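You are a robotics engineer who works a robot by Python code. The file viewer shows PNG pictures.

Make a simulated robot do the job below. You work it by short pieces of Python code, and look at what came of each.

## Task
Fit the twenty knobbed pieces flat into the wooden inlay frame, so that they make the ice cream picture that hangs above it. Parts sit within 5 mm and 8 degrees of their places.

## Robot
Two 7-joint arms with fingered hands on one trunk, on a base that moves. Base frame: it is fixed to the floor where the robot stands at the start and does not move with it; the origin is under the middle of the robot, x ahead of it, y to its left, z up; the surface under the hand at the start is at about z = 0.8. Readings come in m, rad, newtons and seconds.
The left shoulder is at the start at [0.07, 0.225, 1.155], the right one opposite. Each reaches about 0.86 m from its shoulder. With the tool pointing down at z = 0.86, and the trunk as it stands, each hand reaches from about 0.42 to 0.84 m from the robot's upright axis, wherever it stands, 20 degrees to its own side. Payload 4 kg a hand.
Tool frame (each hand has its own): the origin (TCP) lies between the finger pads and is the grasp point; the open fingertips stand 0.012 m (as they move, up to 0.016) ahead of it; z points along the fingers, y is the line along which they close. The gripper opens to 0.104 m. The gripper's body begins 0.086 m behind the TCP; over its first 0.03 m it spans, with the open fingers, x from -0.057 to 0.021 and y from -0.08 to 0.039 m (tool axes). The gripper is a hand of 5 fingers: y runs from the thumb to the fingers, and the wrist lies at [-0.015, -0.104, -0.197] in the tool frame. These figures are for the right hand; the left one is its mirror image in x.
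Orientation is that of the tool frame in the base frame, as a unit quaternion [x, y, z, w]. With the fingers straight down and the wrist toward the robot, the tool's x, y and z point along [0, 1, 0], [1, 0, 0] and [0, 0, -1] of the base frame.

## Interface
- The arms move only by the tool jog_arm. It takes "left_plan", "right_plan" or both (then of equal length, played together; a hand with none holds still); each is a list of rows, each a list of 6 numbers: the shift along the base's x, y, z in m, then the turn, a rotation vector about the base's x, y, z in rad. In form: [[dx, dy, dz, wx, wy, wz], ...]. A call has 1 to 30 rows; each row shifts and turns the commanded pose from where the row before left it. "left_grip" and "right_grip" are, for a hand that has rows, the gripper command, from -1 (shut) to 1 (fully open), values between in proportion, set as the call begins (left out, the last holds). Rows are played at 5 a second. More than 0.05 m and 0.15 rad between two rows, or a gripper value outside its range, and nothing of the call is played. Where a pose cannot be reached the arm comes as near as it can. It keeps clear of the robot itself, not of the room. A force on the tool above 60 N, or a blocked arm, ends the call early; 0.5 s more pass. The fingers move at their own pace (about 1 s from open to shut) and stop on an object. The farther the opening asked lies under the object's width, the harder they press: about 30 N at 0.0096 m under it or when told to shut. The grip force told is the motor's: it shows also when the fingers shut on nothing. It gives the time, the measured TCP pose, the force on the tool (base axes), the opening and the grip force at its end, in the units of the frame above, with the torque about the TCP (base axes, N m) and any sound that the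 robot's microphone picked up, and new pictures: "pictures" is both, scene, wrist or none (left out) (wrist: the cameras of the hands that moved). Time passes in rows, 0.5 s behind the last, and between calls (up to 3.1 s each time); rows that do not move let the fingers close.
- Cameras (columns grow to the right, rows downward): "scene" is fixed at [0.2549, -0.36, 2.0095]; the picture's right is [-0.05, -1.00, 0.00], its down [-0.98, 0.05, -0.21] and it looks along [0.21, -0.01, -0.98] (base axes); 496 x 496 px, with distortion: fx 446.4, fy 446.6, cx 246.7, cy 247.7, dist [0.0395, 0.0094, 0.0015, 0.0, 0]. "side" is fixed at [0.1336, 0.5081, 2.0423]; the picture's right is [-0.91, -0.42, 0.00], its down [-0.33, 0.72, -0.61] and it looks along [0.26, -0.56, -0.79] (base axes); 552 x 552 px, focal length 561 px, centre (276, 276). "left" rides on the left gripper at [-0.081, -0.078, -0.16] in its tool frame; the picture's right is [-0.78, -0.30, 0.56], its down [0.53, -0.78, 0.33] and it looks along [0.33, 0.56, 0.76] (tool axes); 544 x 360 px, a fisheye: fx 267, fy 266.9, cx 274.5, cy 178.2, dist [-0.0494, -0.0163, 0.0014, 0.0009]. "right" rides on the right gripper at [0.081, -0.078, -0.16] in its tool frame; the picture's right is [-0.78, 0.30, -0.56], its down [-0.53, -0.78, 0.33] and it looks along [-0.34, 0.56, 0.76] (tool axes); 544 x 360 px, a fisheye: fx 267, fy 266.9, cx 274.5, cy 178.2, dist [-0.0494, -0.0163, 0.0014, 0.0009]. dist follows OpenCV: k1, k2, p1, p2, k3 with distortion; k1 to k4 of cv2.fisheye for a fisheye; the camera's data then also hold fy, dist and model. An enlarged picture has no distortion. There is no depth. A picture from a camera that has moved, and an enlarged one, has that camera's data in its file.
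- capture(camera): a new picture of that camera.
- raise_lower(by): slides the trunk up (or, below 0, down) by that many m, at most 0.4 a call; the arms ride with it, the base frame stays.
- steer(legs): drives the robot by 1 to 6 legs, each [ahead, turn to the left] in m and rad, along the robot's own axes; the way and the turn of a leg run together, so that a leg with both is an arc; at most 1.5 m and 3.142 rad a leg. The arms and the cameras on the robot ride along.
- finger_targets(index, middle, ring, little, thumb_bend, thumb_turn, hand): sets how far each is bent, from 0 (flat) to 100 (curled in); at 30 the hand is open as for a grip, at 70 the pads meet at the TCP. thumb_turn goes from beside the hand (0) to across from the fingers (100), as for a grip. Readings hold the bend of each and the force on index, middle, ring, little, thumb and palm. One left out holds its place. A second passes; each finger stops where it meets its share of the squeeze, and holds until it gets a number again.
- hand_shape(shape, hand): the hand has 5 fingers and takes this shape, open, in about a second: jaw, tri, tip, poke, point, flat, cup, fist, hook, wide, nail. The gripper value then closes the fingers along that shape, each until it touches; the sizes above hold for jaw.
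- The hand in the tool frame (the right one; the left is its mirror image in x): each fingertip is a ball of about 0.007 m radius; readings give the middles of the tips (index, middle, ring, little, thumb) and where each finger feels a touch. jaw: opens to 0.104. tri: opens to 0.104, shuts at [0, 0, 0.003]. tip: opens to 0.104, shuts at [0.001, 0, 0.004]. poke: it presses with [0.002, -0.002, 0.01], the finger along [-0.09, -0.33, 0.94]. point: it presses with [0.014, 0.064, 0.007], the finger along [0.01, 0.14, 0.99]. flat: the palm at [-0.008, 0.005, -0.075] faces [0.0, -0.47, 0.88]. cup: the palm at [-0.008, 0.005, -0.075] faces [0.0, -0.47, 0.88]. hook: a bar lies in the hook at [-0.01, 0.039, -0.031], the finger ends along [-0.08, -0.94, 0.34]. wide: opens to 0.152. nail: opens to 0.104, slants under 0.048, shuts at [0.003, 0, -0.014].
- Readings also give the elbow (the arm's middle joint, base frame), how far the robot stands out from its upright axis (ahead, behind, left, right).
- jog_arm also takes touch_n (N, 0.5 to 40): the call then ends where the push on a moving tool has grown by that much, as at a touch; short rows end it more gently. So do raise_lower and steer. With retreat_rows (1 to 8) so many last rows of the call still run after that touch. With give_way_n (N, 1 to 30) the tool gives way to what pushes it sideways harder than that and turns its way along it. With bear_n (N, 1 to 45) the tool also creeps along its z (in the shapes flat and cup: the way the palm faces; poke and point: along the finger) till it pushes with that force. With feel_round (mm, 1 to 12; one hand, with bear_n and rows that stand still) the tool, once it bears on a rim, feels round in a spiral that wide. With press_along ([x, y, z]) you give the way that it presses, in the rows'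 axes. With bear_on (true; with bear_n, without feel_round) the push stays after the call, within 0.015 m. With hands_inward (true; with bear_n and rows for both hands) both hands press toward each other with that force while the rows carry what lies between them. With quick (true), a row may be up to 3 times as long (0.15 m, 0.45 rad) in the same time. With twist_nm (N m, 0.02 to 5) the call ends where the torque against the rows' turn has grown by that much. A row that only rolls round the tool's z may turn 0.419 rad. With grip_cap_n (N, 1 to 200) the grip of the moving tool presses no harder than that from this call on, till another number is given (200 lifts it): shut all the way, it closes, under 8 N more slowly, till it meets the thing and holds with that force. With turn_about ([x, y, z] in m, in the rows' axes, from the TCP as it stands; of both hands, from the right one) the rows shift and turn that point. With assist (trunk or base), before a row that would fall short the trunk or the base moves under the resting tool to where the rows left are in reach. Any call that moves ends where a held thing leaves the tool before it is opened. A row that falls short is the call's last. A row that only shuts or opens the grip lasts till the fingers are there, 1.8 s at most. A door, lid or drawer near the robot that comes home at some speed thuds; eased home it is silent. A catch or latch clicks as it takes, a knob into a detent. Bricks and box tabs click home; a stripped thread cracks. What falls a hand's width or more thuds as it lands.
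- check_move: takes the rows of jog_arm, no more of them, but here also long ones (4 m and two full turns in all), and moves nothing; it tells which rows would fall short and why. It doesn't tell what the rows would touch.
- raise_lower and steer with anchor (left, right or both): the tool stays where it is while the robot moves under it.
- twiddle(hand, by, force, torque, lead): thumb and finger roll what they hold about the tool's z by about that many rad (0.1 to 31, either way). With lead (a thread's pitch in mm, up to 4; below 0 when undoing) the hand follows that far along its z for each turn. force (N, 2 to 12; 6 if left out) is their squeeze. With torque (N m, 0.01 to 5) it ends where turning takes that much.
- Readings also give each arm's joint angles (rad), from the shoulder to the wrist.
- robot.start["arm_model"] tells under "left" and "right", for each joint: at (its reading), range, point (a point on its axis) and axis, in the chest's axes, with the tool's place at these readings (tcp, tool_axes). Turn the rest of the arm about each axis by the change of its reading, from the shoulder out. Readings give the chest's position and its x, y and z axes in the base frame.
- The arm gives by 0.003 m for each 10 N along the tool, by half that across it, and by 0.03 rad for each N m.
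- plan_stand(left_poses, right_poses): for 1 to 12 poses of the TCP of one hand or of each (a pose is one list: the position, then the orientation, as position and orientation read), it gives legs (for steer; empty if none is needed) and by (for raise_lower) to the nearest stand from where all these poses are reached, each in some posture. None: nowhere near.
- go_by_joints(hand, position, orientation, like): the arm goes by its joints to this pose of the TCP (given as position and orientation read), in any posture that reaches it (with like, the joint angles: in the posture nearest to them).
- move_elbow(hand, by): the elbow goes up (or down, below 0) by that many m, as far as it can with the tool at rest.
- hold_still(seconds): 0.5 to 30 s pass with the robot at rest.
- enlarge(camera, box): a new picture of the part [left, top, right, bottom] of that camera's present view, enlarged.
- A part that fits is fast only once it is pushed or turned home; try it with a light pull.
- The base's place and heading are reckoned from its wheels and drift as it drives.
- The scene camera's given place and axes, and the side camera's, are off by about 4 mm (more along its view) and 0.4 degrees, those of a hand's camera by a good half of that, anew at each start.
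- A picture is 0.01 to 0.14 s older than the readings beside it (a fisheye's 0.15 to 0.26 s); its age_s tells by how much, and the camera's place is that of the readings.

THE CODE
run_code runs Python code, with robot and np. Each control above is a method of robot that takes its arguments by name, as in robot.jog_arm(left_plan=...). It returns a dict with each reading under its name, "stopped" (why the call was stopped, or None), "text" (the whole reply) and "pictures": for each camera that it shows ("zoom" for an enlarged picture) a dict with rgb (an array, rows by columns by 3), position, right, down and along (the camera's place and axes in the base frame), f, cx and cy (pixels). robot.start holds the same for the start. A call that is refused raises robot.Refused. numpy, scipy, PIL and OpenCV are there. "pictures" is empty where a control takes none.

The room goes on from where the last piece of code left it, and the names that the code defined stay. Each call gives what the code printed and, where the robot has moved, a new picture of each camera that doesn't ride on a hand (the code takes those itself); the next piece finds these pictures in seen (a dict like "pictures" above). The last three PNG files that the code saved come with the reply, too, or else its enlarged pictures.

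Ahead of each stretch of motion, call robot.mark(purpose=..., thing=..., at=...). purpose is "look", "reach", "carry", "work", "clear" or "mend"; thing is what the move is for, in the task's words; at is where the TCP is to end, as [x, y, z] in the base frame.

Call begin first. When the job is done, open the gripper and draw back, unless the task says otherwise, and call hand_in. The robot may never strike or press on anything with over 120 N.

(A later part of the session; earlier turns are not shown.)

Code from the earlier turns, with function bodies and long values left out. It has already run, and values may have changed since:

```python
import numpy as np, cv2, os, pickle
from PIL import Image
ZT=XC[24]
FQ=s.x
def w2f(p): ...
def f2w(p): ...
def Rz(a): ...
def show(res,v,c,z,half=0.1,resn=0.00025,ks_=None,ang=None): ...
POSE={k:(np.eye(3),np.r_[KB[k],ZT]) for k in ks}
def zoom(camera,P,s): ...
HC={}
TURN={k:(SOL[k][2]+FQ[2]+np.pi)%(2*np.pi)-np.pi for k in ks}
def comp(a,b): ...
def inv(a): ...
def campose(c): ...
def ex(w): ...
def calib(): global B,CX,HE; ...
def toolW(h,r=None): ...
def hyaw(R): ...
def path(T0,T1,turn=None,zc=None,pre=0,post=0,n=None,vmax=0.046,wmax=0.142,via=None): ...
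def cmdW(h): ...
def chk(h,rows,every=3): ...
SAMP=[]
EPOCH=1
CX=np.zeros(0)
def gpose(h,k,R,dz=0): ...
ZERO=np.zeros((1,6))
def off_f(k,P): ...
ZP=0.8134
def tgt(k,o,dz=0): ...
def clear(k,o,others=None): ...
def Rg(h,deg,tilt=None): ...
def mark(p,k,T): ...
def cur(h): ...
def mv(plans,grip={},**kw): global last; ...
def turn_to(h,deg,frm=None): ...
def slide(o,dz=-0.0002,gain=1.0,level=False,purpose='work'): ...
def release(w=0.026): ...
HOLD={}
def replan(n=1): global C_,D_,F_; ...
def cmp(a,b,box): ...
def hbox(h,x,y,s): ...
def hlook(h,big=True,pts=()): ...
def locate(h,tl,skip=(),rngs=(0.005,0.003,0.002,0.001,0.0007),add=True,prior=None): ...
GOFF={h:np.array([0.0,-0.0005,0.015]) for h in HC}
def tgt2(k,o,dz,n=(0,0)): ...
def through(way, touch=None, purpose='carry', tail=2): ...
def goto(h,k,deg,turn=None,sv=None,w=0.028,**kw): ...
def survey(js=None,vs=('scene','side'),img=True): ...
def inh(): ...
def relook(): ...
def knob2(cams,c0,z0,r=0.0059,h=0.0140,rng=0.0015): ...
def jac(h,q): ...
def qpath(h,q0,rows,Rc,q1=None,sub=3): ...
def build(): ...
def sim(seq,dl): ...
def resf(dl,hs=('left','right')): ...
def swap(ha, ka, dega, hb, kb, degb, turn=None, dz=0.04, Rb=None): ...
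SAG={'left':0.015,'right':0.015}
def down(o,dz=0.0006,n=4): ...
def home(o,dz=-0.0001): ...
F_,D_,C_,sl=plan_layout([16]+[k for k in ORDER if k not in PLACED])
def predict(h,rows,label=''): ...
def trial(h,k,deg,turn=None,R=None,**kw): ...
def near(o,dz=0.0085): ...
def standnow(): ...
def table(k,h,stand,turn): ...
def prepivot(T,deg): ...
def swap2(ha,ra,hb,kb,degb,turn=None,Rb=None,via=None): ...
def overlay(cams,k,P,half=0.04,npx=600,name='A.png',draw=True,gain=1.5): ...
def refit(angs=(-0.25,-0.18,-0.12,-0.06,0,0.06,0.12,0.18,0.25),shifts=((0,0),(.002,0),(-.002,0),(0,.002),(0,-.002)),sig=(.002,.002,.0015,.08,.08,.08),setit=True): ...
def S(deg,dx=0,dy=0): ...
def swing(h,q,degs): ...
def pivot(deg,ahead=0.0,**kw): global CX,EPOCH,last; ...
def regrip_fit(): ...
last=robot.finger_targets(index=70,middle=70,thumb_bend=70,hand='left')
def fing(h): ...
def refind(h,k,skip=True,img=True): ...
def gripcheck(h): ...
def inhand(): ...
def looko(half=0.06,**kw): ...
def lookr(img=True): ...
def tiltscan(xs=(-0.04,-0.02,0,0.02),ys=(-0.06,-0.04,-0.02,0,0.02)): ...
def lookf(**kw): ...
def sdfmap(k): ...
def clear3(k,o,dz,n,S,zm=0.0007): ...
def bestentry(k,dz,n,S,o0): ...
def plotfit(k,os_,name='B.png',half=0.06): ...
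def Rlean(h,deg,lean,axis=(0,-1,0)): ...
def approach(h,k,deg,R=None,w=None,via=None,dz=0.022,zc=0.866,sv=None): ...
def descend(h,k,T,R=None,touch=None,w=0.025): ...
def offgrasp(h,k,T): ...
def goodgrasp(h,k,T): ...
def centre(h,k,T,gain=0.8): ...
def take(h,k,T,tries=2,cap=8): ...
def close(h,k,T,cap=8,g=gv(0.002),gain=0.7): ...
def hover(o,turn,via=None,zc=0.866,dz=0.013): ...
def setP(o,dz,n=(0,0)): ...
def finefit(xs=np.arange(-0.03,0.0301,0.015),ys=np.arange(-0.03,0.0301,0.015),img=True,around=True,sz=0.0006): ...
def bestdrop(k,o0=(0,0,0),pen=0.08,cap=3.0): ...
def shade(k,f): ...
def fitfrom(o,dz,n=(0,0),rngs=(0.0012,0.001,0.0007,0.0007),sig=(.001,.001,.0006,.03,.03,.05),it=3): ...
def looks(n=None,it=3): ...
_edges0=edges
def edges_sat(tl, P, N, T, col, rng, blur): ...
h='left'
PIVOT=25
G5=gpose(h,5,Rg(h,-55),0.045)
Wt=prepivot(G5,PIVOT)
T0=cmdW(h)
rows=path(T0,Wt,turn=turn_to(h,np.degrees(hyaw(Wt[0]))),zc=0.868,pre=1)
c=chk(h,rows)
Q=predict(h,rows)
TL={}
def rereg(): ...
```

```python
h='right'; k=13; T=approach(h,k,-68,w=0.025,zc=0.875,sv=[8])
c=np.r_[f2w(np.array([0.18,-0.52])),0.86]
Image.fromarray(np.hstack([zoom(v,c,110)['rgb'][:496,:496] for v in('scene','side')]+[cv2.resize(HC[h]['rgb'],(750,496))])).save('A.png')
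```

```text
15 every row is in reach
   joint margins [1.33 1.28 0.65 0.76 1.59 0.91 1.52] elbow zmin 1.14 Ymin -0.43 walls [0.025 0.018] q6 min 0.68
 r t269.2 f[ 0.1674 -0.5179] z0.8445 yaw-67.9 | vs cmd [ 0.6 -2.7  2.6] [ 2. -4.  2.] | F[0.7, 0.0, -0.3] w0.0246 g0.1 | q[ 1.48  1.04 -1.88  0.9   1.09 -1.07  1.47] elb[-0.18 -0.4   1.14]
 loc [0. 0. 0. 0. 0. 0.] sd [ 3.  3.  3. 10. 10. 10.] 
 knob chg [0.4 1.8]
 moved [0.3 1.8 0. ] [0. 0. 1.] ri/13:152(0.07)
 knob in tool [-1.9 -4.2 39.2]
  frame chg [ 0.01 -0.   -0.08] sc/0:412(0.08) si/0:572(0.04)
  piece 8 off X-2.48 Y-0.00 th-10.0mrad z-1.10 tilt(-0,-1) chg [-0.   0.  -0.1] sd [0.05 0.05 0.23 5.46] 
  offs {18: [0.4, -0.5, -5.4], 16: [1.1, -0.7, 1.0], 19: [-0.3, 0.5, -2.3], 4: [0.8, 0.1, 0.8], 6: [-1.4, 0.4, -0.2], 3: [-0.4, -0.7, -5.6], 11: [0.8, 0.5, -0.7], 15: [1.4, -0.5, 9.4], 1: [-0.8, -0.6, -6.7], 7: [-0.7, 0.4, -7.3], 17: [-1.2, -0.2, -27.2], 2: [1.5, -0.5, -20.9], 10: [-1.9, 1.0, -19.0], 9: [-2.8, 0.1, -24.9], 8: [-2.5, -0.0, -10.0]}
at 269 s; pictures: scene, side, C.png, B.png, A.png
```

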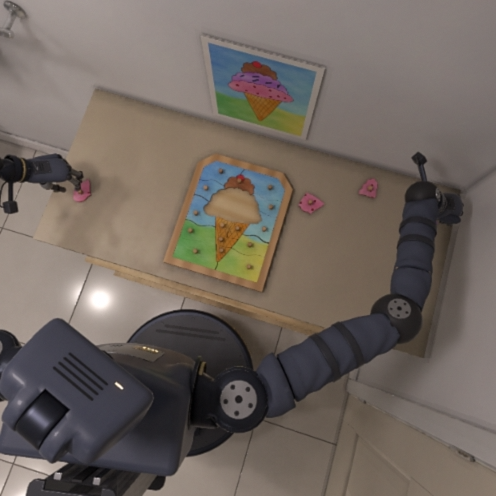

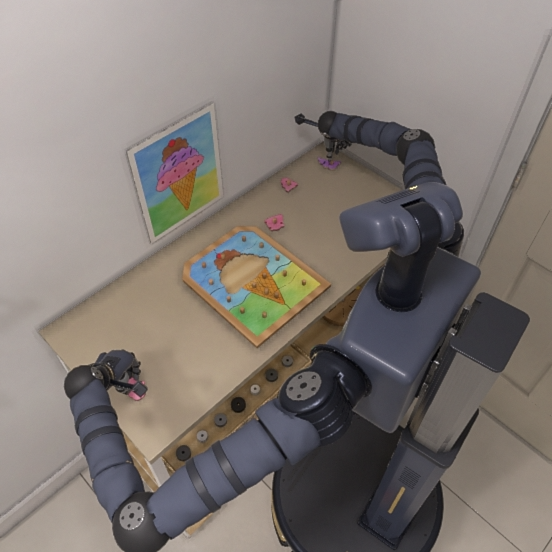

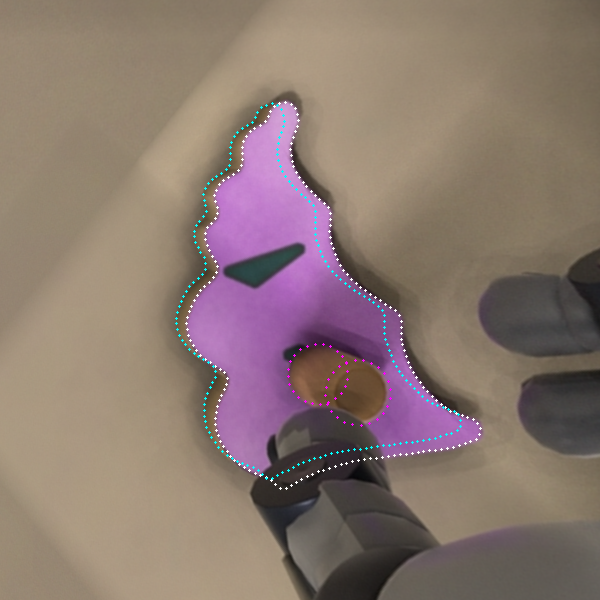

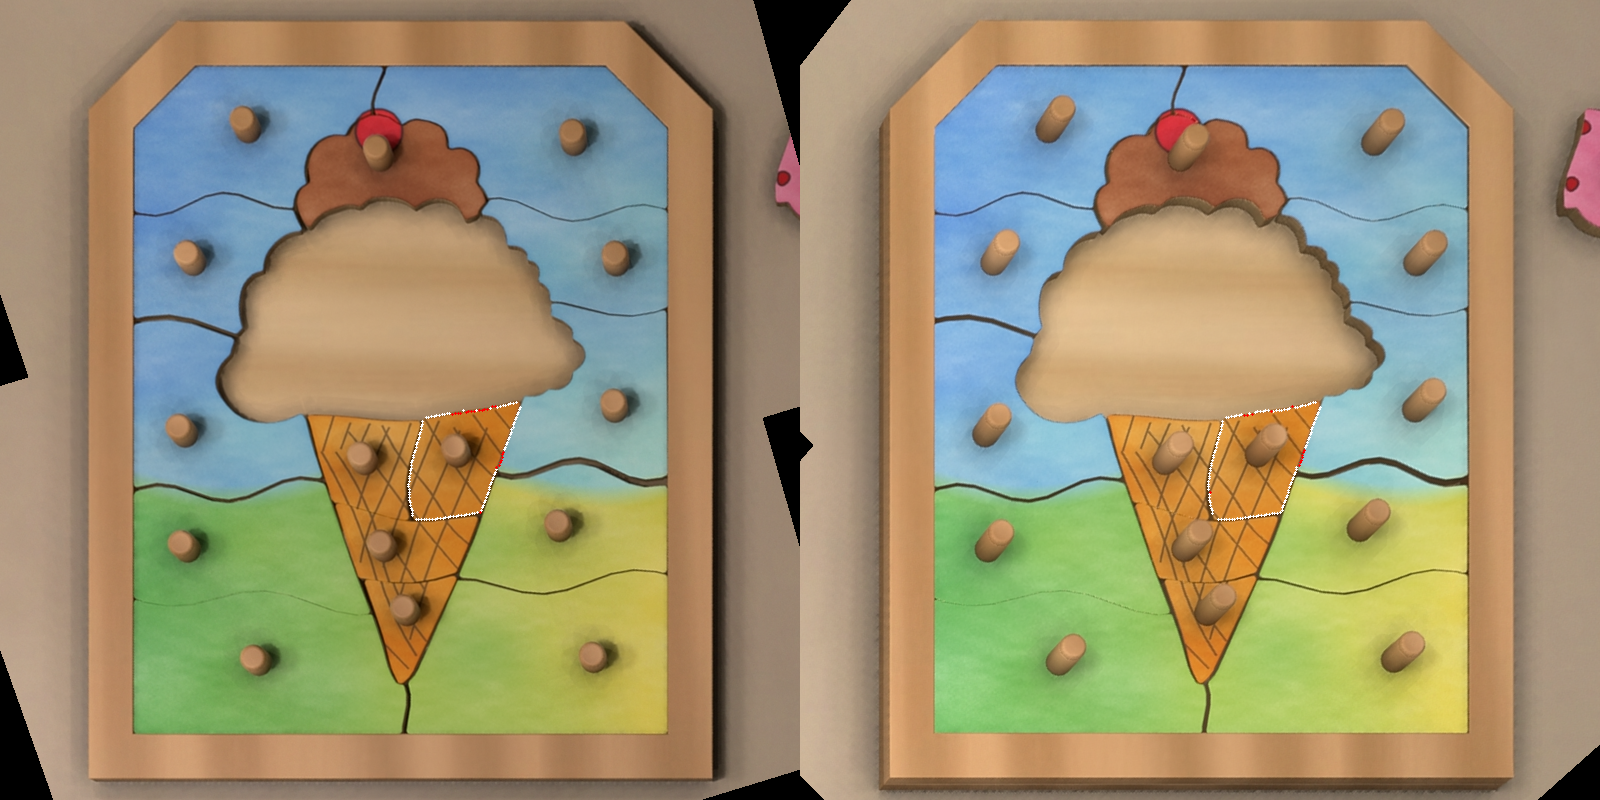

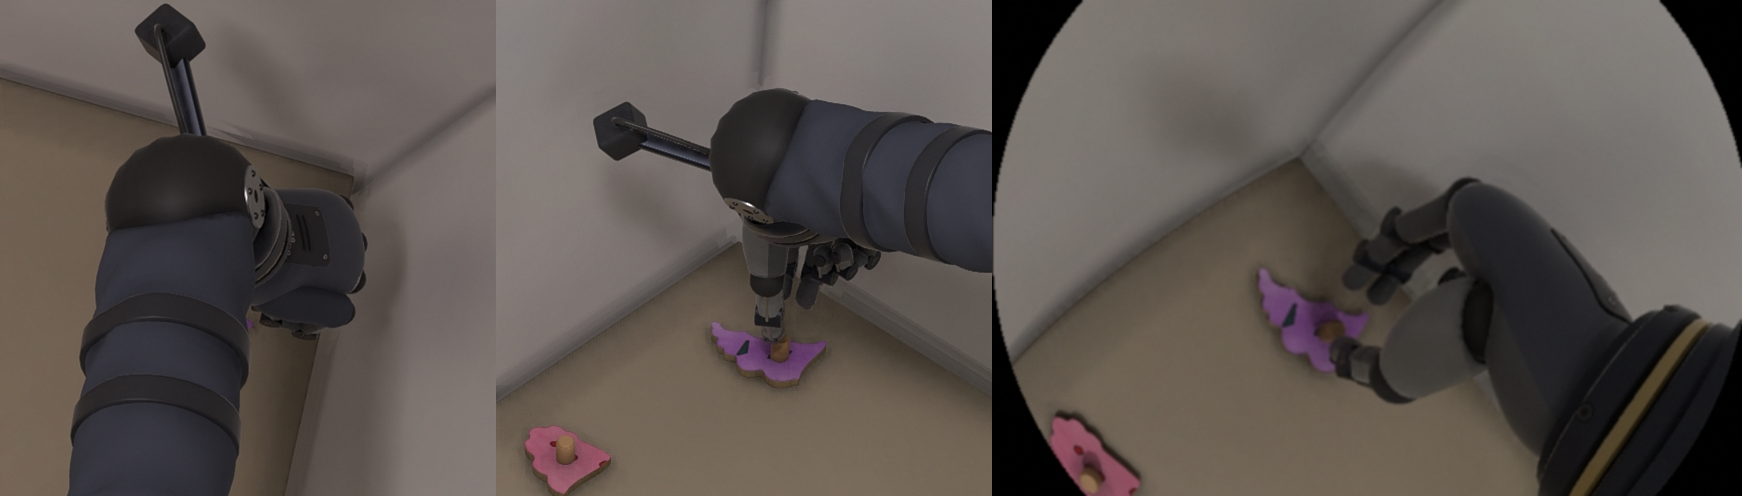

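```python
_refind=refind
def refind(h,k,skip=True,img=True):
    T=_refind(h,k,skip,img)
    if skip and SDL[0]>0.0008: T=_refind(h,k,False,img)
    return T
_locate=locate; SDL=[0]
def locate(*a,**kw):
    res,cp=_locate(*a,**kw); SDL[0]=res['sd'][a[0]][2]; return res,cp
T=refind(h,k,skip=False); T=descend(h,k,T); print(np.round(offgrasp(h,k,T)*1e3,1))
```

```text
loc [-0.1  0.  -0.  -0.5 -3.4  0.6] sd [0.32 0.35 0.67 8.61 7.41 3.74] ri/13:154(0.06)
 knob chg [0.2 0.1]
 moved [0.1 0.  0. ] [ 0.  0. -1.] ri/13:150(0.06)
 knob in tool [-1.9 -4.3 39.2]
 descend [ -1.8   3.4 -24.8   0.    0.    0. ]
 r t270.4 f[ 0.1639 -0.5131] z0.8179 yaw-67.9 | vs cmd [0.6 0.3 0.1] [-0. -3.  1.] | F[0.7, 0.2, 0.4] w0.0246 g0.0 | q[ 1.42  1.03 -1.88  0.88  1.08 -1.03  1.51] elb[-0.18 -0.4   1.12]
  F [0.0, 0.0, 0.1, 0.0, 0.1, 0.0] w 0.0246 g 0.0 tips [[7.5, 19.3, 4.2], [-9.0, 20.0, 4.2], [0.6, -20.5, 3.4]] touch [None, None, None]
 loc [0. 0. 0. 0. 0. 0.] sd [ 3.  3.  3. 10. 10. 10.] 
 knob chg [-0.6  1.9]
 moved [-0.7  1.9  0. ] [ 0. -0. -4.] ri/13:101(0.06)
 knob in tool [-1.3 -0.4 12. ]
 loc [ 0.1  0.1  0.1 -0.6 -1.2 -0.5] sd [0.25 0.4  0.8  9.2  8.68 5.82] ri/13:105(0.06)
 knob chg [0.1 0.1]
 moved [0. 0. 0.] [ 0. -0. -1.] ri/13:103(0.06)
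 knob in tool [-1.3 -0.3 12.1]
[-1.3  0.2 -2.4]
at 270 s; pictures: scene, side, C.png
```

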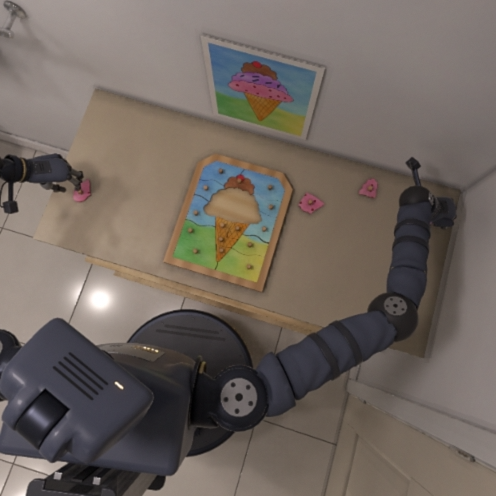

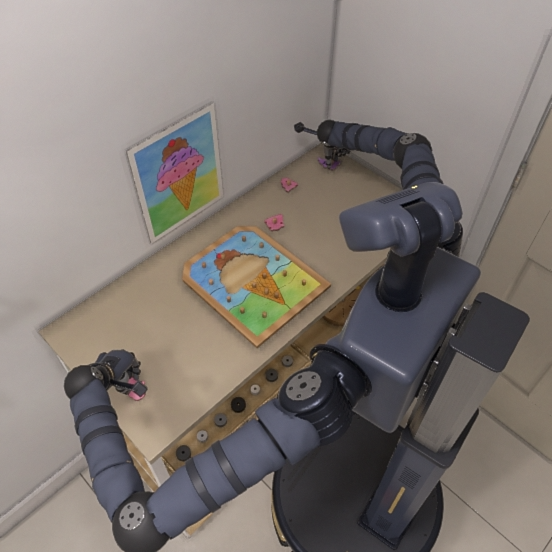

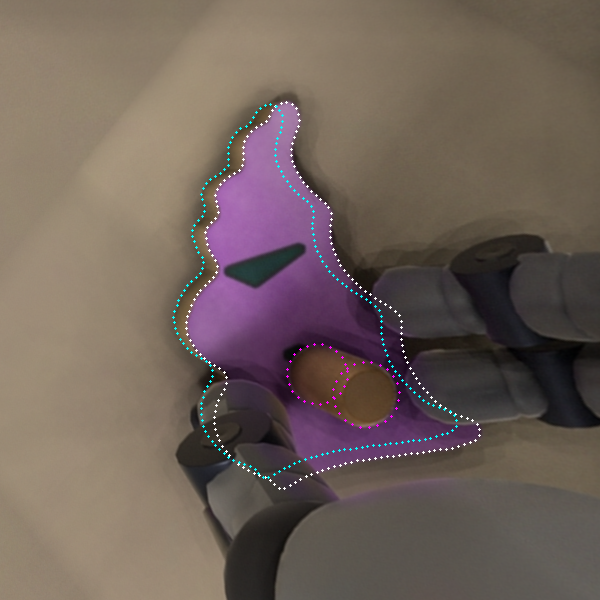

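```python
T=centre(h,k,T); print(np.round(offgrasp(h,k,T)*1e3,1))
```

```text
r t271.0 f[ 0.1645 -0.5138] z0.8185 yaw-67.9 | vs cmd [ 1.8 -0.5 -1.2] [-0. -2.  1.] | F[0.0, -0.6, -0.3] w0.0246 g0.0 | q[ 1.43  1.03 -1.88  0.89  1.08 -1.03  1.51] elb[-0.18 -0.4   1.13]
  F [0.1, 0.0, 0.0, 0.0, 0.0, 0.0] w 0.0246 g 0.0 tips [[7.5, 19.3, 4.2], [-9.0, 20.0, 4.2], [0.6, -20.5, 3.4]] touch [None, None, None]
 loc [0. 0. 0. 0. 0. 0.] sd [ 3.  3.  3. 10. 10. 10.] 
 knob chg [-0.2 -3.1]
 moved [-0.2 -3.1  0. ] [0. 0. 2.] ri/13:102(0.11)
 knob in tool [ 0.2 -0.2 14.3]
 loc [-0.1 -0.1 -0.3 -0.8 -2.8 -0.9] sd [0.27 0.39 0.83 9.22 8.41 5.77] ri/13:107(0.08)
 knob chg [0.1 0.1]
 moved [0.  0.1 0. ] [ 0.  0. -1.] ri/13:105(0.08)
 knob in tool [ 0.3 -0.4 14. ]
[ 0.3  0.1 -0.5]
at 271 s; pictures: scene, side, C.png
```

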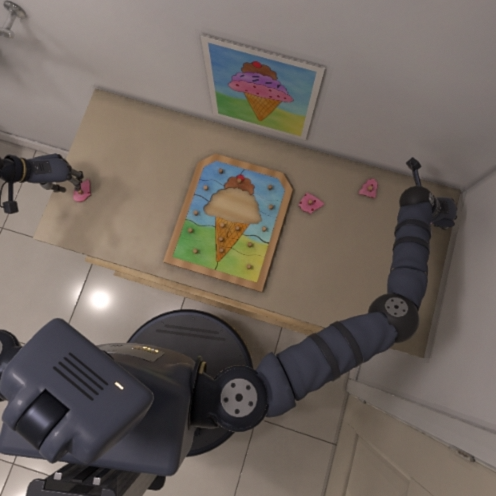

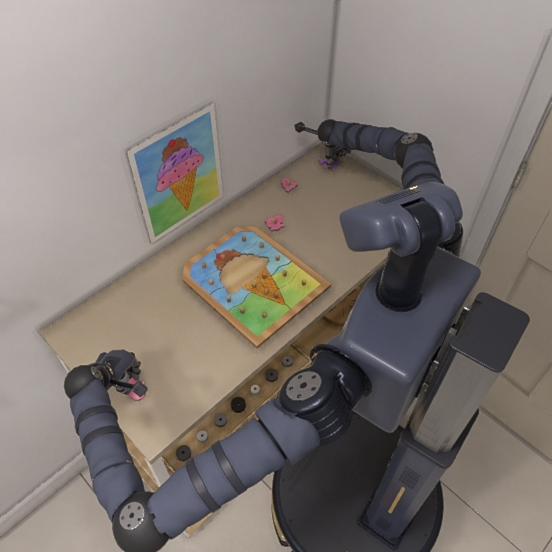

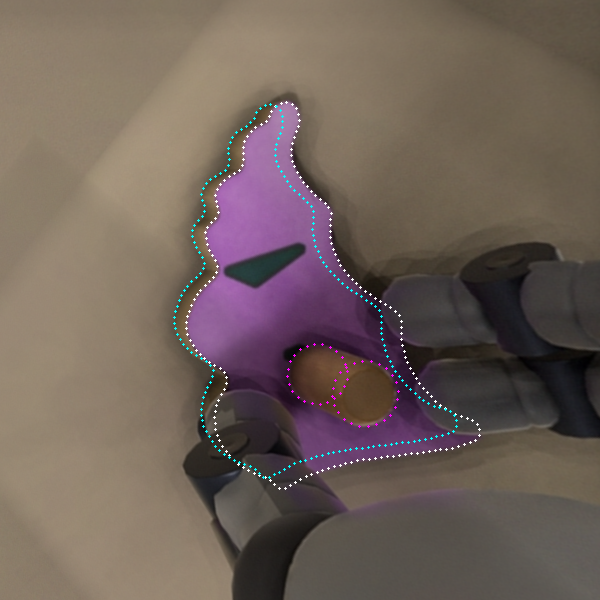

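```python
o13=bestdrop(13); GOFF['right'][2]=0.0143
ok=close(h,k,T)
if ok:
    via=Rz(FQ[2])@[-0.02,0.03,0]; TG=comp(tgt(13,o13,0.013),inv(HOLD['INH'])); predict(h,path(HOLD['T'],TG,turn=np.radians(233.7),zc=0.866,pre=1,post=2,via=via))
```

```text
best drop [-2.   1.4 -3.3] {16: 3.0, 15: 3.05, 2: 3.01}
 r t272.3 f[ 0.1647 -0.5136] z0.8185 yaw-67.9 | vs cmd [ 1.7 -0.2 -0.9] [ 2. -2.  1.] | F[-0.7, -0.8, 0.1] w0.0041 g6.1 | q[ 1.43  1.03 -1.88  0.89  1.08 -1.03  1.51] elb[-0.18 -0.4   1.13]
  F [3.1, 3.1, 0.0, 0.0, 5.2, 0.1] w 0.0041 g 6.1 tips [[8.8, 8.2, 3.7], [-8.8, 9.0, 4.3], [0.5, -9.9, 3.8]] touch [[5.7, 5.2, 3.7], [-5.3, 4.5, 3.9], [-0.2, -4.0, 3.5]]
  knob by tips [-0.3  1.9] res [0.  0.1 0.1] angles [ 35. 140. -86.]
 loc [0. 0. 0. 0. 0. 0.] sd [0.5 0.5 0.5 2.  2.  2. ] 
 knob chg [-0.3  1.4]
 moved [-0.4  1.1 -0. ] [ 1.  1. -9.] ri/13:97(0.08)
in hand [-0.1 -1.5 14. ] [    8.    12. -1000.] [[0.0088, 0.0082, 0.0037], [-0.0088, 0.009, 0.0043], [0.0005, -0.0099, 0.0038]]
   joint margins [1.37 0.74 0.66 0.8  0.62 0.25 0.75] elbow zmin 1.11 Ymin -0.46 walls [0.027 0.021] q6 min 0.61
at 272 s; pictures: scene, side, C.png
```

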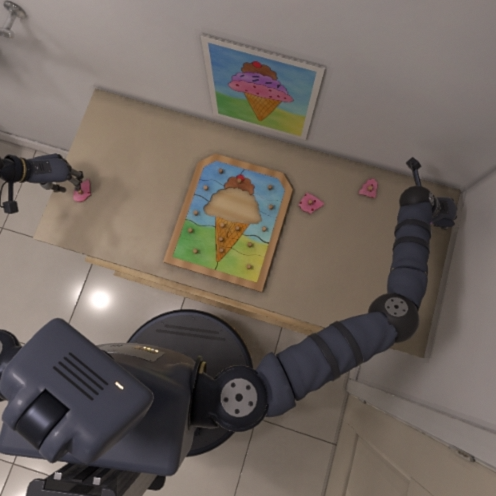

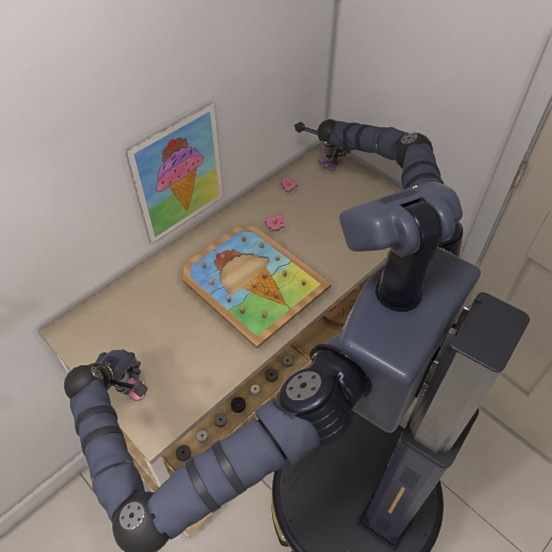

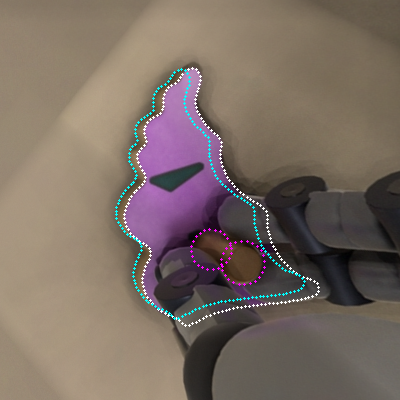

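```python
def carry(o,turn=None,dz=0.012,zc=0.866,via=None,go=True):
    h,k=HOLD['h'],HOLD['k']; T=HOLD['T']; I=HOLD['INH']; I=(ex([SAG[h],0,0])@I[0],I[1]); TG=comp(tgt(k,o,dz),inv(I)); tn=TURN[k] if turn is None else np.radians(turn)
    rows=path(T,TG,turn=tn,zc=zc,pre=1,post=2,via=via); kw={}
    if len(rows)>28: rows=path(T,TG,turn=tn,zc=zc,pre=1,post=2,via=via,n=28); kw=dict(quick=True)
    c=chk(h,rows); print(len(rows),c,kw,np.round(np.linalg.norm(rows[:,3:],axis=1).max(),3))
    if not c.startswith('every') or not go: return False
    mark('carry',k,TG); r=mv({h:np.vstack([rows,ZERO,ZERO])},**kw); HOLD['Tt']=TG; return True
hover(np.array([-0.0028,0.002,0]),233.7,via=via)
```

```text
28 every row is in reach {'quick': True} 0.176
 r t278.5 f[ 0.0602 -0.0159] z0.8400 yaw166.6 | vs cmd [ 0.5 -1.3 -0.2] [-2.  2.  3.] | F[-0.1, -0.5, -0.6] w0.0025 g7.6 | q[ 1.41  0.32 -1.71  0.8   2.11 -1.77 -2.26] elb[-0.08 -0.19  1.11]
  F [4.1, 4.7, 0.1, 0.1, 6.6, 0.0] w 0.0025 g 7.6 tips [[9.0, 6.9, 4.1], [-10.2, 7.9, 3.9], [0.5, -9.9, 3.8]] touch [[5.0, 4.1, 4.6], [-6.1, 4.6, 4.5], [0.8, -3.8, 3.0]]
 loc [-0.6  1.4  0.5 -0.5 -0.8  0. ] sd [0.05 0.06 0.08 0.73 0.61 0.41] ri/1:194(0.18) ri/2:105(0.14) ri/3:237(0.17) ri/4:169(0.08) ri/6:23(0.10) ri/7:12(0.07) ri/8:126(0.14) ri/9:52(0.09) ri/10:77(0.15) ri/11:59(0.05) ri/15:235(0.14) ri/16:193(0.11) ri/17:69(0.10) ri/18:283(0.11) ri/19:136(0.04) ri/0:10(0.45)
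 held [-1.280e+00  2.310e+00 -1.000e-02 -5.470e+00 -1.372e+01 -5.747e+01] sd [ 0.16  0.22  0.37 13.36 14.86  6.69] ri/13:69(0.10) sc/13:40(0.24) si/13:73(0.17)
 tool err [-0.21  1.02 -0.99] [ 0.7 -0.5  1.3]
piece 13 off X-5.01 Y4.75 th-56.2mrad z11.00 tilt(-1,-4) clear {2: 4.7}
180 -0.07 (0, 0) piece 13 off X-4.92 Y4.60 th-62.5mrad z11.22 tilt(-27,5) ri/13:79(0.05) sc/13:45(0.23) si/13:78(0.20) [ 0.1  0.3  0.4 16.3 17.4  6.8]
176 -0.14 (0, 0) piece 13 off X-4.89 Y4.56 th-63.7mrad z11.27 tilt(-30,6) ri/13:78(0.05) sc/13:46(0.24) si/13:76(0.19) [ 0.1  0.2  0.4 16.3 16.8  6.6]
174 0 (0, 0) piece 13 off X-4.96 Y4.65 th-60.7mrad z11.18 tilt(-23,4) ri/13:77(0.06) sc/13:49(0.23) si/13:77(0.20) [ 0.1  0.3  0.4 16.5 17.9  6.9]
173 0.07 (0, 0) piece 13 off X-4.99 Y4.68 th-59.5mrad z11.15 tilt(-21,3) ri/13:76(0.06) sc/13:48(0.24) si/13:76(0.20) [ 0.2  0.3  0.4 16.6 18.2  7.1]
173 0.14 (0, 0) piece 13 off X-5.04 Y4.76 th-56.8mrad z11.10 tilt(-14,-0) ri/13:72(0.07) sc/13:45(0.25) si/13:78(0.18) [ 0.2  0.2  0.4 16.2 17.9  7. ]
{2: 4.69}
 fine piece 13 off X-4.94 Y4.63 th-60.0mrad z11.38 tilt(-33,3) best 160 sd [14.8 11.9  0.1  0.1  4.3  0.4] {2: 4.68}
in hand [-1.2  0.8 13.6] [  13.   60. -998.] [[0.009, 0.0069, 0.0041], [-0.0102, 0.0079, 0.0039], [0.0005, -0.0099, 0.0038]]
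at 279 s; pictures: scene, side, A.png
```

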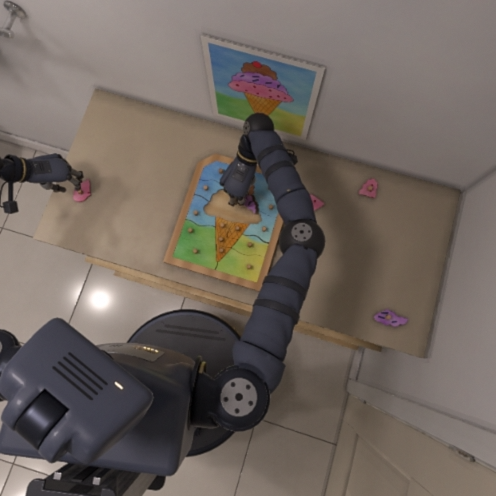

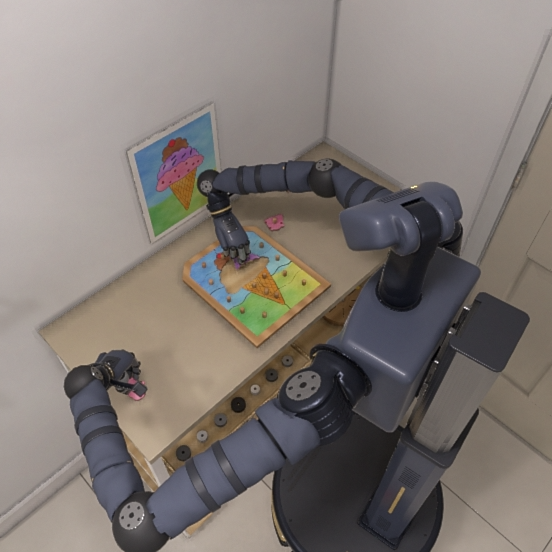

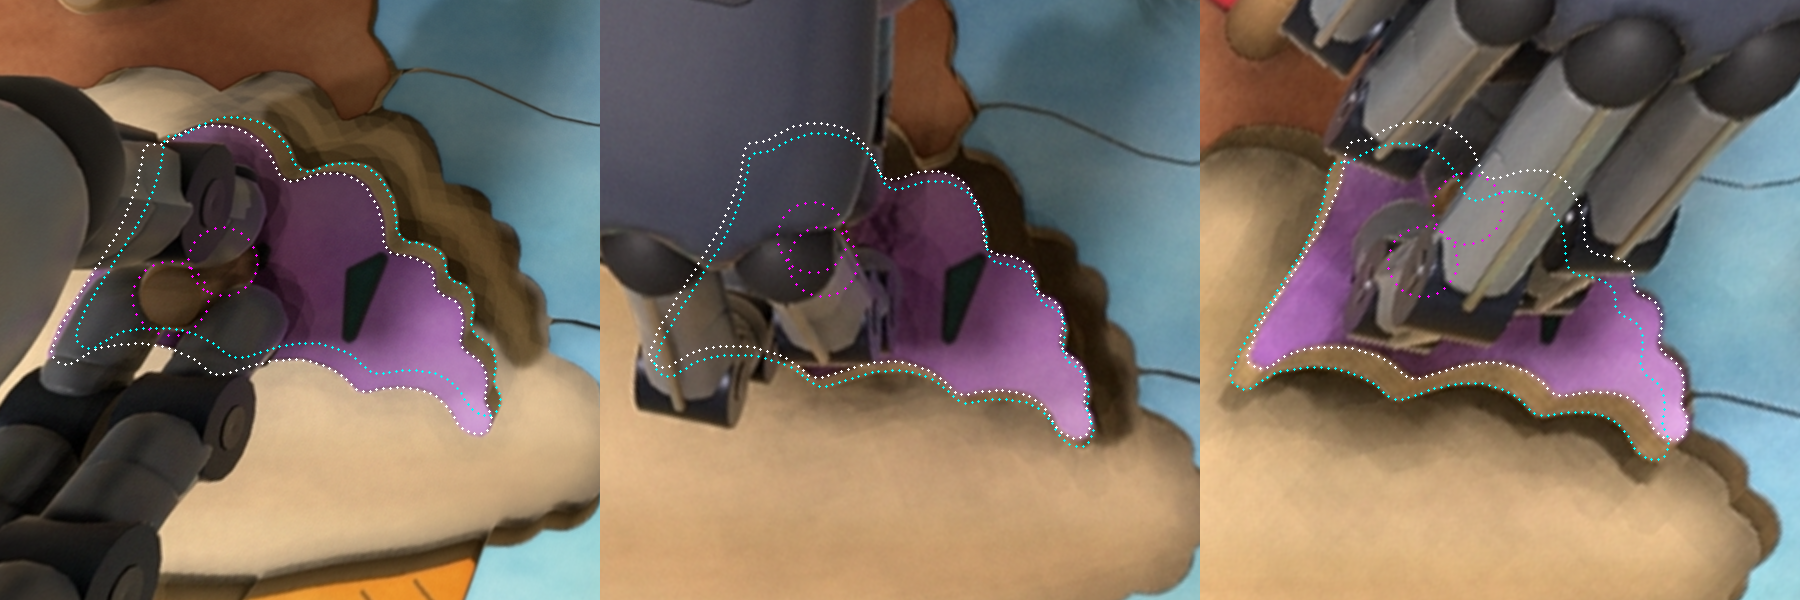

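```python
setP(off_f(13,HOLD['P']),0.0122,(-0.02,0.003))
through([(tgt2(13,(-0.0018,0.0013,0.0),0.001),4,'v')],touch=5); lookf()
```

```text
r t279.9 f[ 0.0626 -0.019 ] z0.8292 yaw170.0 | vs cmd [-0.6 -0.5  0.3] [ 4. -5.  2.] | F[0.1, 0.2, -0.4] w0.0025 g7.9 | q[ 1.39  0.28 -1.72  0.7   2.08 -1.82 -2.37] elb[-0.08 -0.18  1.1 ]
 loc [-0.5  0.1  1.7 -2.2 -0.9  0. ] sd [0.04 0.05 0.08 0.73 0.59 0.43] ri/1:186(0.19) ri/2:107(0.14) ri/3:240(0.16) ri/4:152(0.10) ri/6:18(0.07) ri/7:14(0.10) ri/8:127(0.14) ri/9:42(0.08) ri/10:74(0.12) ri/11:48(0.03) ri/14:1(0.43) ri/15:235(0.13) ri/16:195(0.08) ri/17:71(0.10) ri/18:269(0.15) ri/19:128(0.03) ri/0:12(0.45)
 held [ 0.   -0.09  0.01  1.   -6.06  8.31] sd [ 0.13  0.16  0.29 11.08 12.54  4.65] ri/13:78(0.12) sc/13:78(0.06) si/13:85(0.10)
 tool err [-0.3   0.06  0.48] [ 7.1 -3.   0.6]
piece 13 off X-2.03 Y1.38 th8.9mrad z0.50 tilt(-8,-10) clear {16: 2.91, 15: 2.64, 2: 2.79}
 fine piece 13 off X-2.03 Y1.38 th9.2mrad z0.44 tilt(-13,-8) best 201 sd [12.1 10.4  0.1  0.   1.7  0.4] {16: 2.91, 15: 2.63, 2: 2.78}
in hand [-1.1  0.7 13.9] [  12.   57. -998.] [[0.009, 0.0069, 0.0041], [-0.0102, 0.0079, 0.0039], [0.0005, -0.0099, 0.0038]]
at 280 s; pictures: scene, side, A.png
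```

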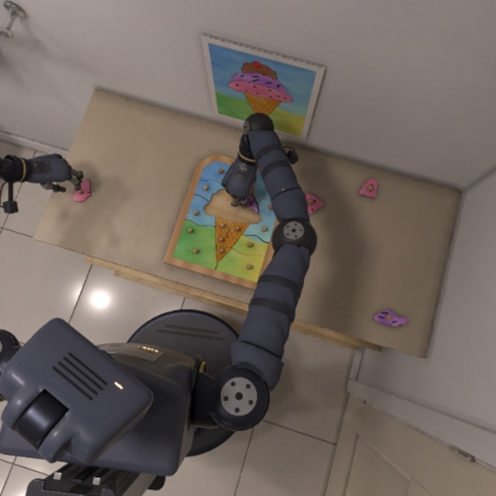

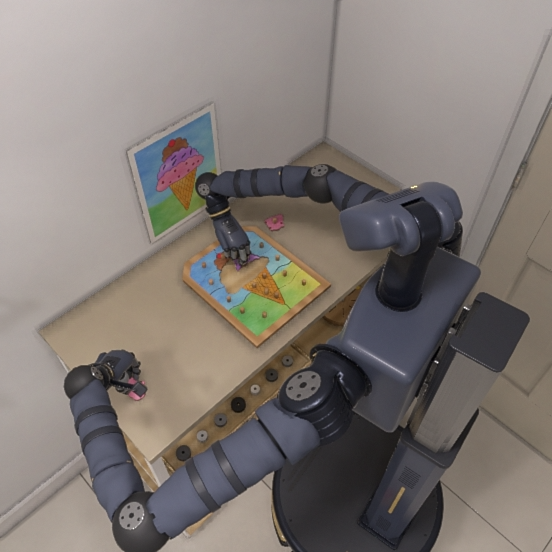

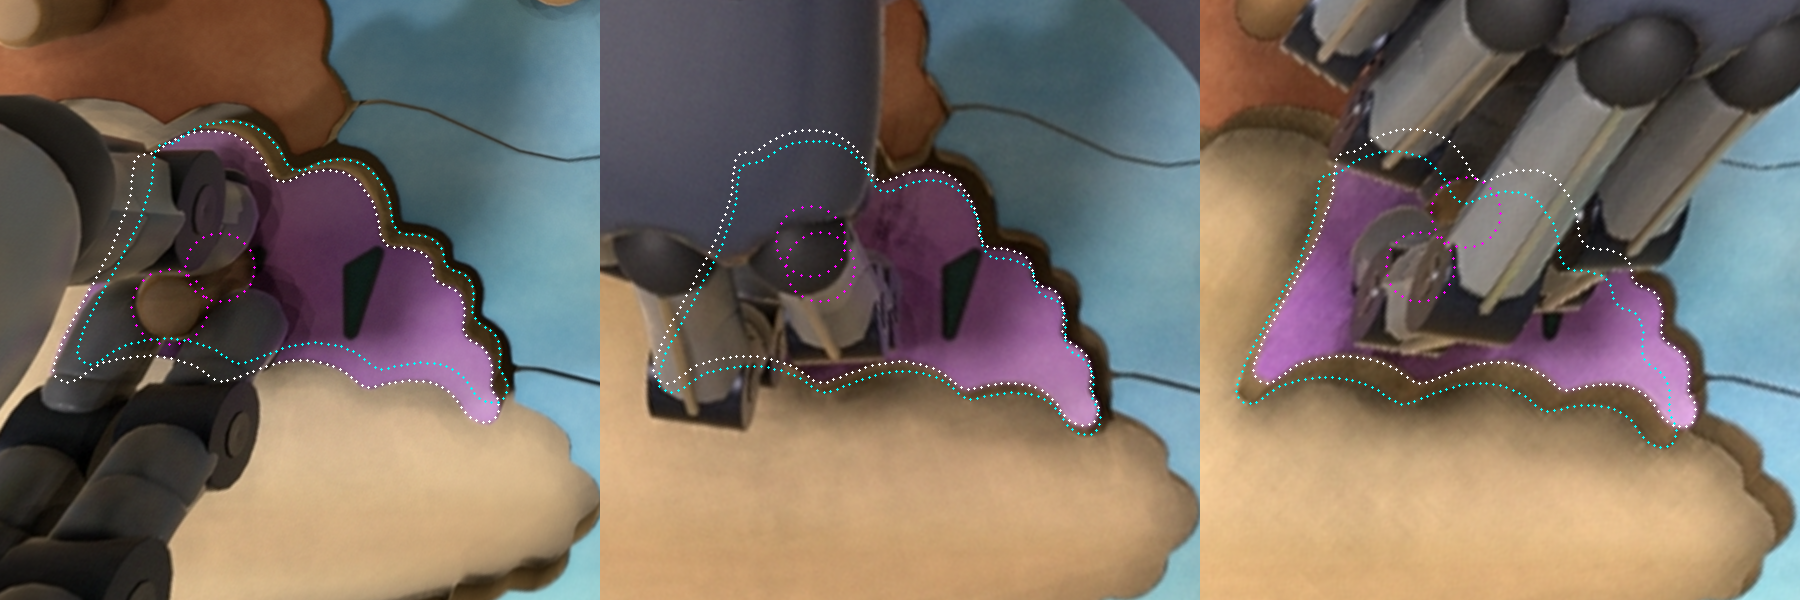

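```python
for o in[(1.0,-0.7,0),(1.3,-0.9,0),(1.6,-1.0,0),(1.3,-1.2,0)]: print(o,clear(13,np.array(o)*1e-3))
through([(tgt2(13,(0.0012,-0.0008,0.0),0.0004),3,'l')],purpose='work',grip_cap_n=2.5); lookf(); fing(h)
```

```text
(1.0, -0.7, 0) {16: 0.94, 15: 0.65, 2: 0.14}
(1.3, -0.9, 0) {16: 0.58, 15: 0.48, 2: -0.19}
(1.6, -1.0, 0) {16: 0.27, 15: 0.37, 2: -0.44}
(1.3, -1.2, 0) {16: 0.37, 15: 0.18, 2: -0.45}
 r t281.1 f[ 0.0643 -0.0193] z0.8281 yaw169.4 | vs cmd [-1.4  1.9  0.1] [ 5. -2. -0.] | F[0.1, 0.0, -0.5] w0.0033 g2.6 | q[ 1.38  0.26 -1.71  0.65  2.08 -1.84 -2.38] elb[-0.08 -0.17  1.1 ]
 loc [-0.5 -0.3  0.9 -3.2 -2.  -0. ] sd [0.05 0.06 0.09 0.75 0.61 0.45] ri/1:183(0.20) ri/2:83(0.13) ri/3:232(0.16) ri/4:145(0.08) ri/6:18(0.09) ri/7:7(0.14) ri/8:126(0.13) ri/9:41(0.11) ri/10:75(0.12) ri/11:43(0.03) ri/14:3(0.37) ri/15:191(0.14) ri/16:154(0.14) ri/17:70(0.11) ri/18:275(0.15) ri/19:130(0.04) ri/0:12(0.45)
 held [ 0.36 -0.32  0.08 10.8  11.23 28.38] sd [ 0.14  0.17  0.29 10.71 13.94  4.91] ri/13:86(0.13) sc/13:66(0.11) si/13:96(0.13)
 tool err [-1.29  0.28  0.14] [ 2.9  0.2 -0.3]
piece 13 off X0.36 Y-0.66 th28.1mrad z-0.38 tilt(15,-9) clear {16: 0.28, 15: 0.04, 2: 0.85}
 fine piece 13 off X0.26 Y-0.60 th31.0mrad z-0.41 tilt(27,-12) best 189 sd [11.3  8.8  0.1  0.   1.4  0.3] {16: 0.27, 15: 0.03, 2: 0.9}
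in hand [-1.1  0.4 13.8] [  15.   29. -999.] [[0.009, 0.0069, 0.0041], [-0.0083, 0.0091, 0.0031], [-0.0004, -0.011, 0.0037]]
  F [3.3, 3.7, 0.1, 0.1, 2.5, 0.0] w 0.0033 g 2.6 tips [[9.0, 6.9, 4.1], [-8.3, 9.1, 3.1], [-0.4, -11.0, 3.7]] touch [[4.1, 5.4, 3.8], [-5.2, 6.2, 3.2], [-0.1, -5.3, 3.4]]
at 281 s; pictures: scene, side, A.png
```

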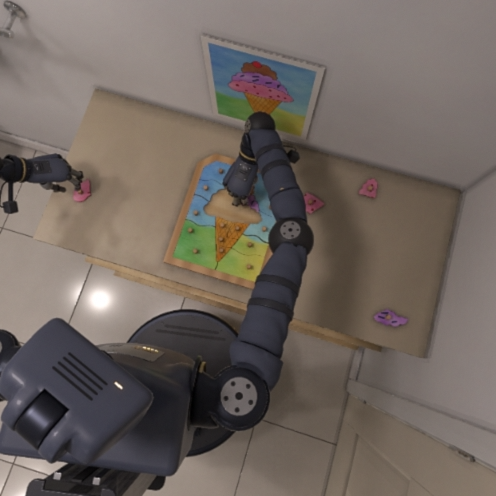

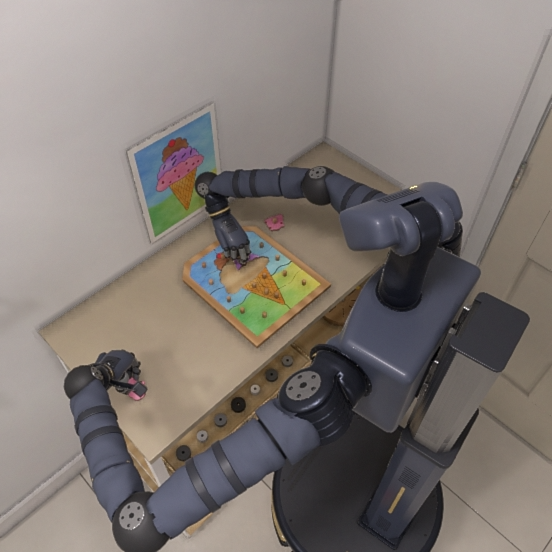

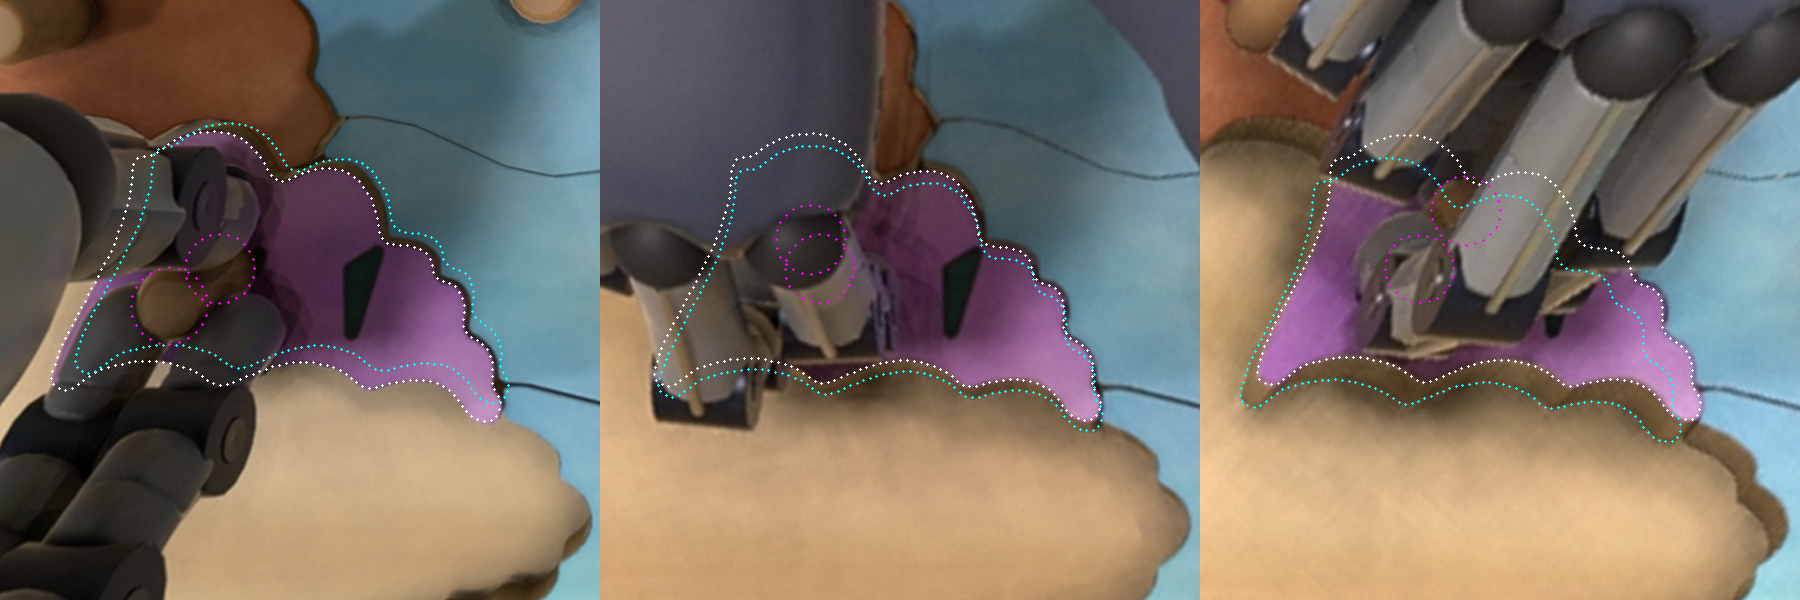

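```python
release(0.02); fing(h); replan(4)
for d in(-5,5,15,25): trial('right',12,d,turn=-87.5)
```

```text
F [0.0, 0.0, 0.1, 0.0, 0.1, 0.1] w 0.0213 g 0.1 tips [[8.9, 17.4, 4.9], [-9.3, 17.1, 3.7], [-0.1, -18.6, 2.9]] touch [None, None, None]
 12 final [ 0.7 -1.  12. ] drop [ 0.7 -0.3 12. ] clear 0.68
 20 final [2.  0.  7.9] drop [0.3 0.2 7.9] clear 1.48
 5 final [0.3 0.2 0. ] drop [ 0.4 -1.9  0. ] clear 1.46
 14 final [-2.  -0.2  0. ] drop [-2.  -0.2  0. ] clear 1.44
 clearances {12: 0.7, 20: 1.5, 5: 1.5, 14: 1.4} slack 0.00
12 -5 -92 every row is in reach
   joint margins [1.25 0.66 0.51 0.62 0.61 0.07 0.08] elbow zmin 1.10 Ymin -0.42 walls [0.029 0.182] q6 min 0.53
12 5 -82 every row is in reach
   joint margins [1.22 0.66 0.47 0.62 0.6  0.12 0.19] elbow zmin 1.10 Ymin -0.42 walls [0.025 0.174] q6 min 0.49
12 15 -72 every row is in reach
   joint margins [1.2  0.66 0.45 0.62 0.6  0.15 0.29] elbow zmin 1.10 Ymin -0.42 walls [0.019 0.156] q6 min 0.52
12 25 -62 every row is in reach
   joint margins [1.19 0.66 0.44 0.61 0.59 0.15 0.41] elbow zmin 1.10 Ymin -0.43 walls [0.014 0.139] q6 min 0.60
at 283 s; pictures: scene, side
```

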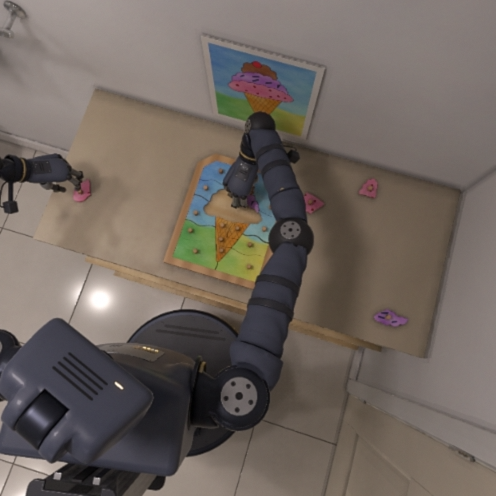

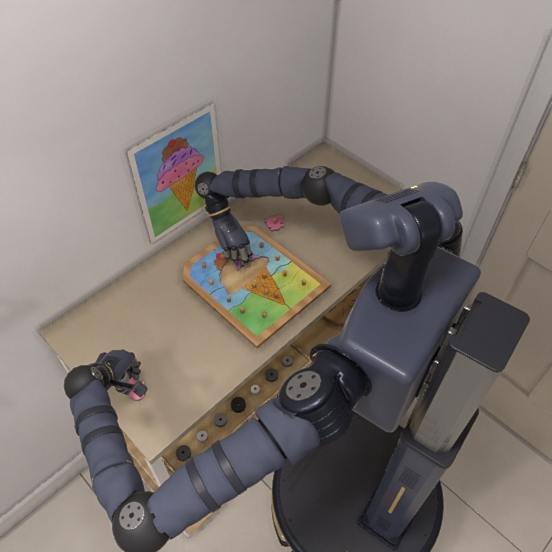

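```python
h='right'; k=12; T=approach(h,k,14,w=0.024,via=Rz(FQ[2])@[-0.025,0,0]); replan(4); plotfit(12,[D_[12],bestdrop(12,(0,6,0),pen=0.02)],name='A.png')
```

```text
22 every row is in reach
   joint margins [1.46 0.66 0.68 0.62 0.61 0.15 0.62] elbow zmin 1.10 Ymin -0.42 walls [0.02  0.158] q6 min 0.56
 r t287.8 f[ 0.1977 -0.3462] z0.8436 yaw14.0 | vs cmd [ 0.5 -1.   1.9] [ 2. -3.  0.] | F[0.0, -0.1, -0.1] w0.0253 g0.1 | q[ 1.53  1.11 -1.89  1.12  1.8  -0.59 -0.14] elb[-0.19 -0.42  1.13]
 loc [ 0.5  0.   0.1  0.4 -0.2 -0.3] sd [0.88 0.75 2.63 9.46 9.93 5.93] ri/14:67(0.05)
 knob chg [ 0.2 -1.1]
 moved [ 0.1 -1.1 -0. ] [ 0. -0.  0.] ri/12:124(0.04)
 knob in tool [-0.  -3.5 38.2]
 loc [ 0.5  0.1  0.1 -0.7  0.5 -0.4] sd [0.28 0.32 0.26 6.15 7.14 1.25] ri/12:125(0.05) ri/14:67(0.05)
 knob chg [0.2 0.1]
 moved [ 0.  0. -0.] [ 0. -0.  0.] ri/12:125(0.04)
 knob in tool [-0.  -3.5 38.2]
  frame chg [0.   0.   0.02] sc/0:412(0.08) si/0:570(0.04)
  piece 15 off X1.47 Y-0.71 th2.1mrad z-1.24 tilt(-0,-3) chg [ 0.  -0.2 -7.3] sd [0.05 0.05 0.12 1.95] 
  piece 13 off X0.99 Y-1.11 th-4.4mrad z-1.11 tilt(-1,-2) chg [  0.7  -0.5 -35.5] sd [0.05 0.05 0.16 3.04] 
  offs {18: [0.5, -0.5, -5.2], 16: [1.2, -0.8, -1.6], 19: [-0.3, 0.5, -2.1], 4: [0.8, 0.1, 0.9], 6: [-1.4, 0.4, -0.2], 3: [-0.4, -0.8, -5.3], 11: [0.8, 0.5, -0.7], 15: [1.5, -0.7, 2.1], 1: [-0.8, -0.6, -6.6], 7: [-0.7, 0.4, -7.4], 17: [-1.2, -0.1, -27.0], 2: [1.4, -0.6, -18.6], 10: [-1.9, 0.9, -18.4], 9: [-2.8, 0.1, -26.3], 8: [-2.4, 0.1, -6.8], 13: [1.0, -1.1, -4.4]}
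 12 final [ 1.3 -1.5  2.2] drop [ 1.1 -0.7  2.2] clear 0.67
 20 final [ 1.5 -0.   1.5] drop [ 0.4 -0.   1.5] clear 1.54
 5 final [-0.4  0.7  0. ] drop [ 0.2 -1.5  0. ] clear 1.39
 14 final [-0.9 -0.3  2.5] drop [-0.9 -0.3  2.8] clear 1.99
 clearances {12: 0.7, 20: 1.5, 5: 1.4, 14: 2.0} slack 0.00
 best drop [-2.5 20.  33.1] {15: 3.36, 9: 5.91, 8: 3.04, 13: 3.03}
at 288 s; pictures: scene, side, C.png, B.png, A.png
```

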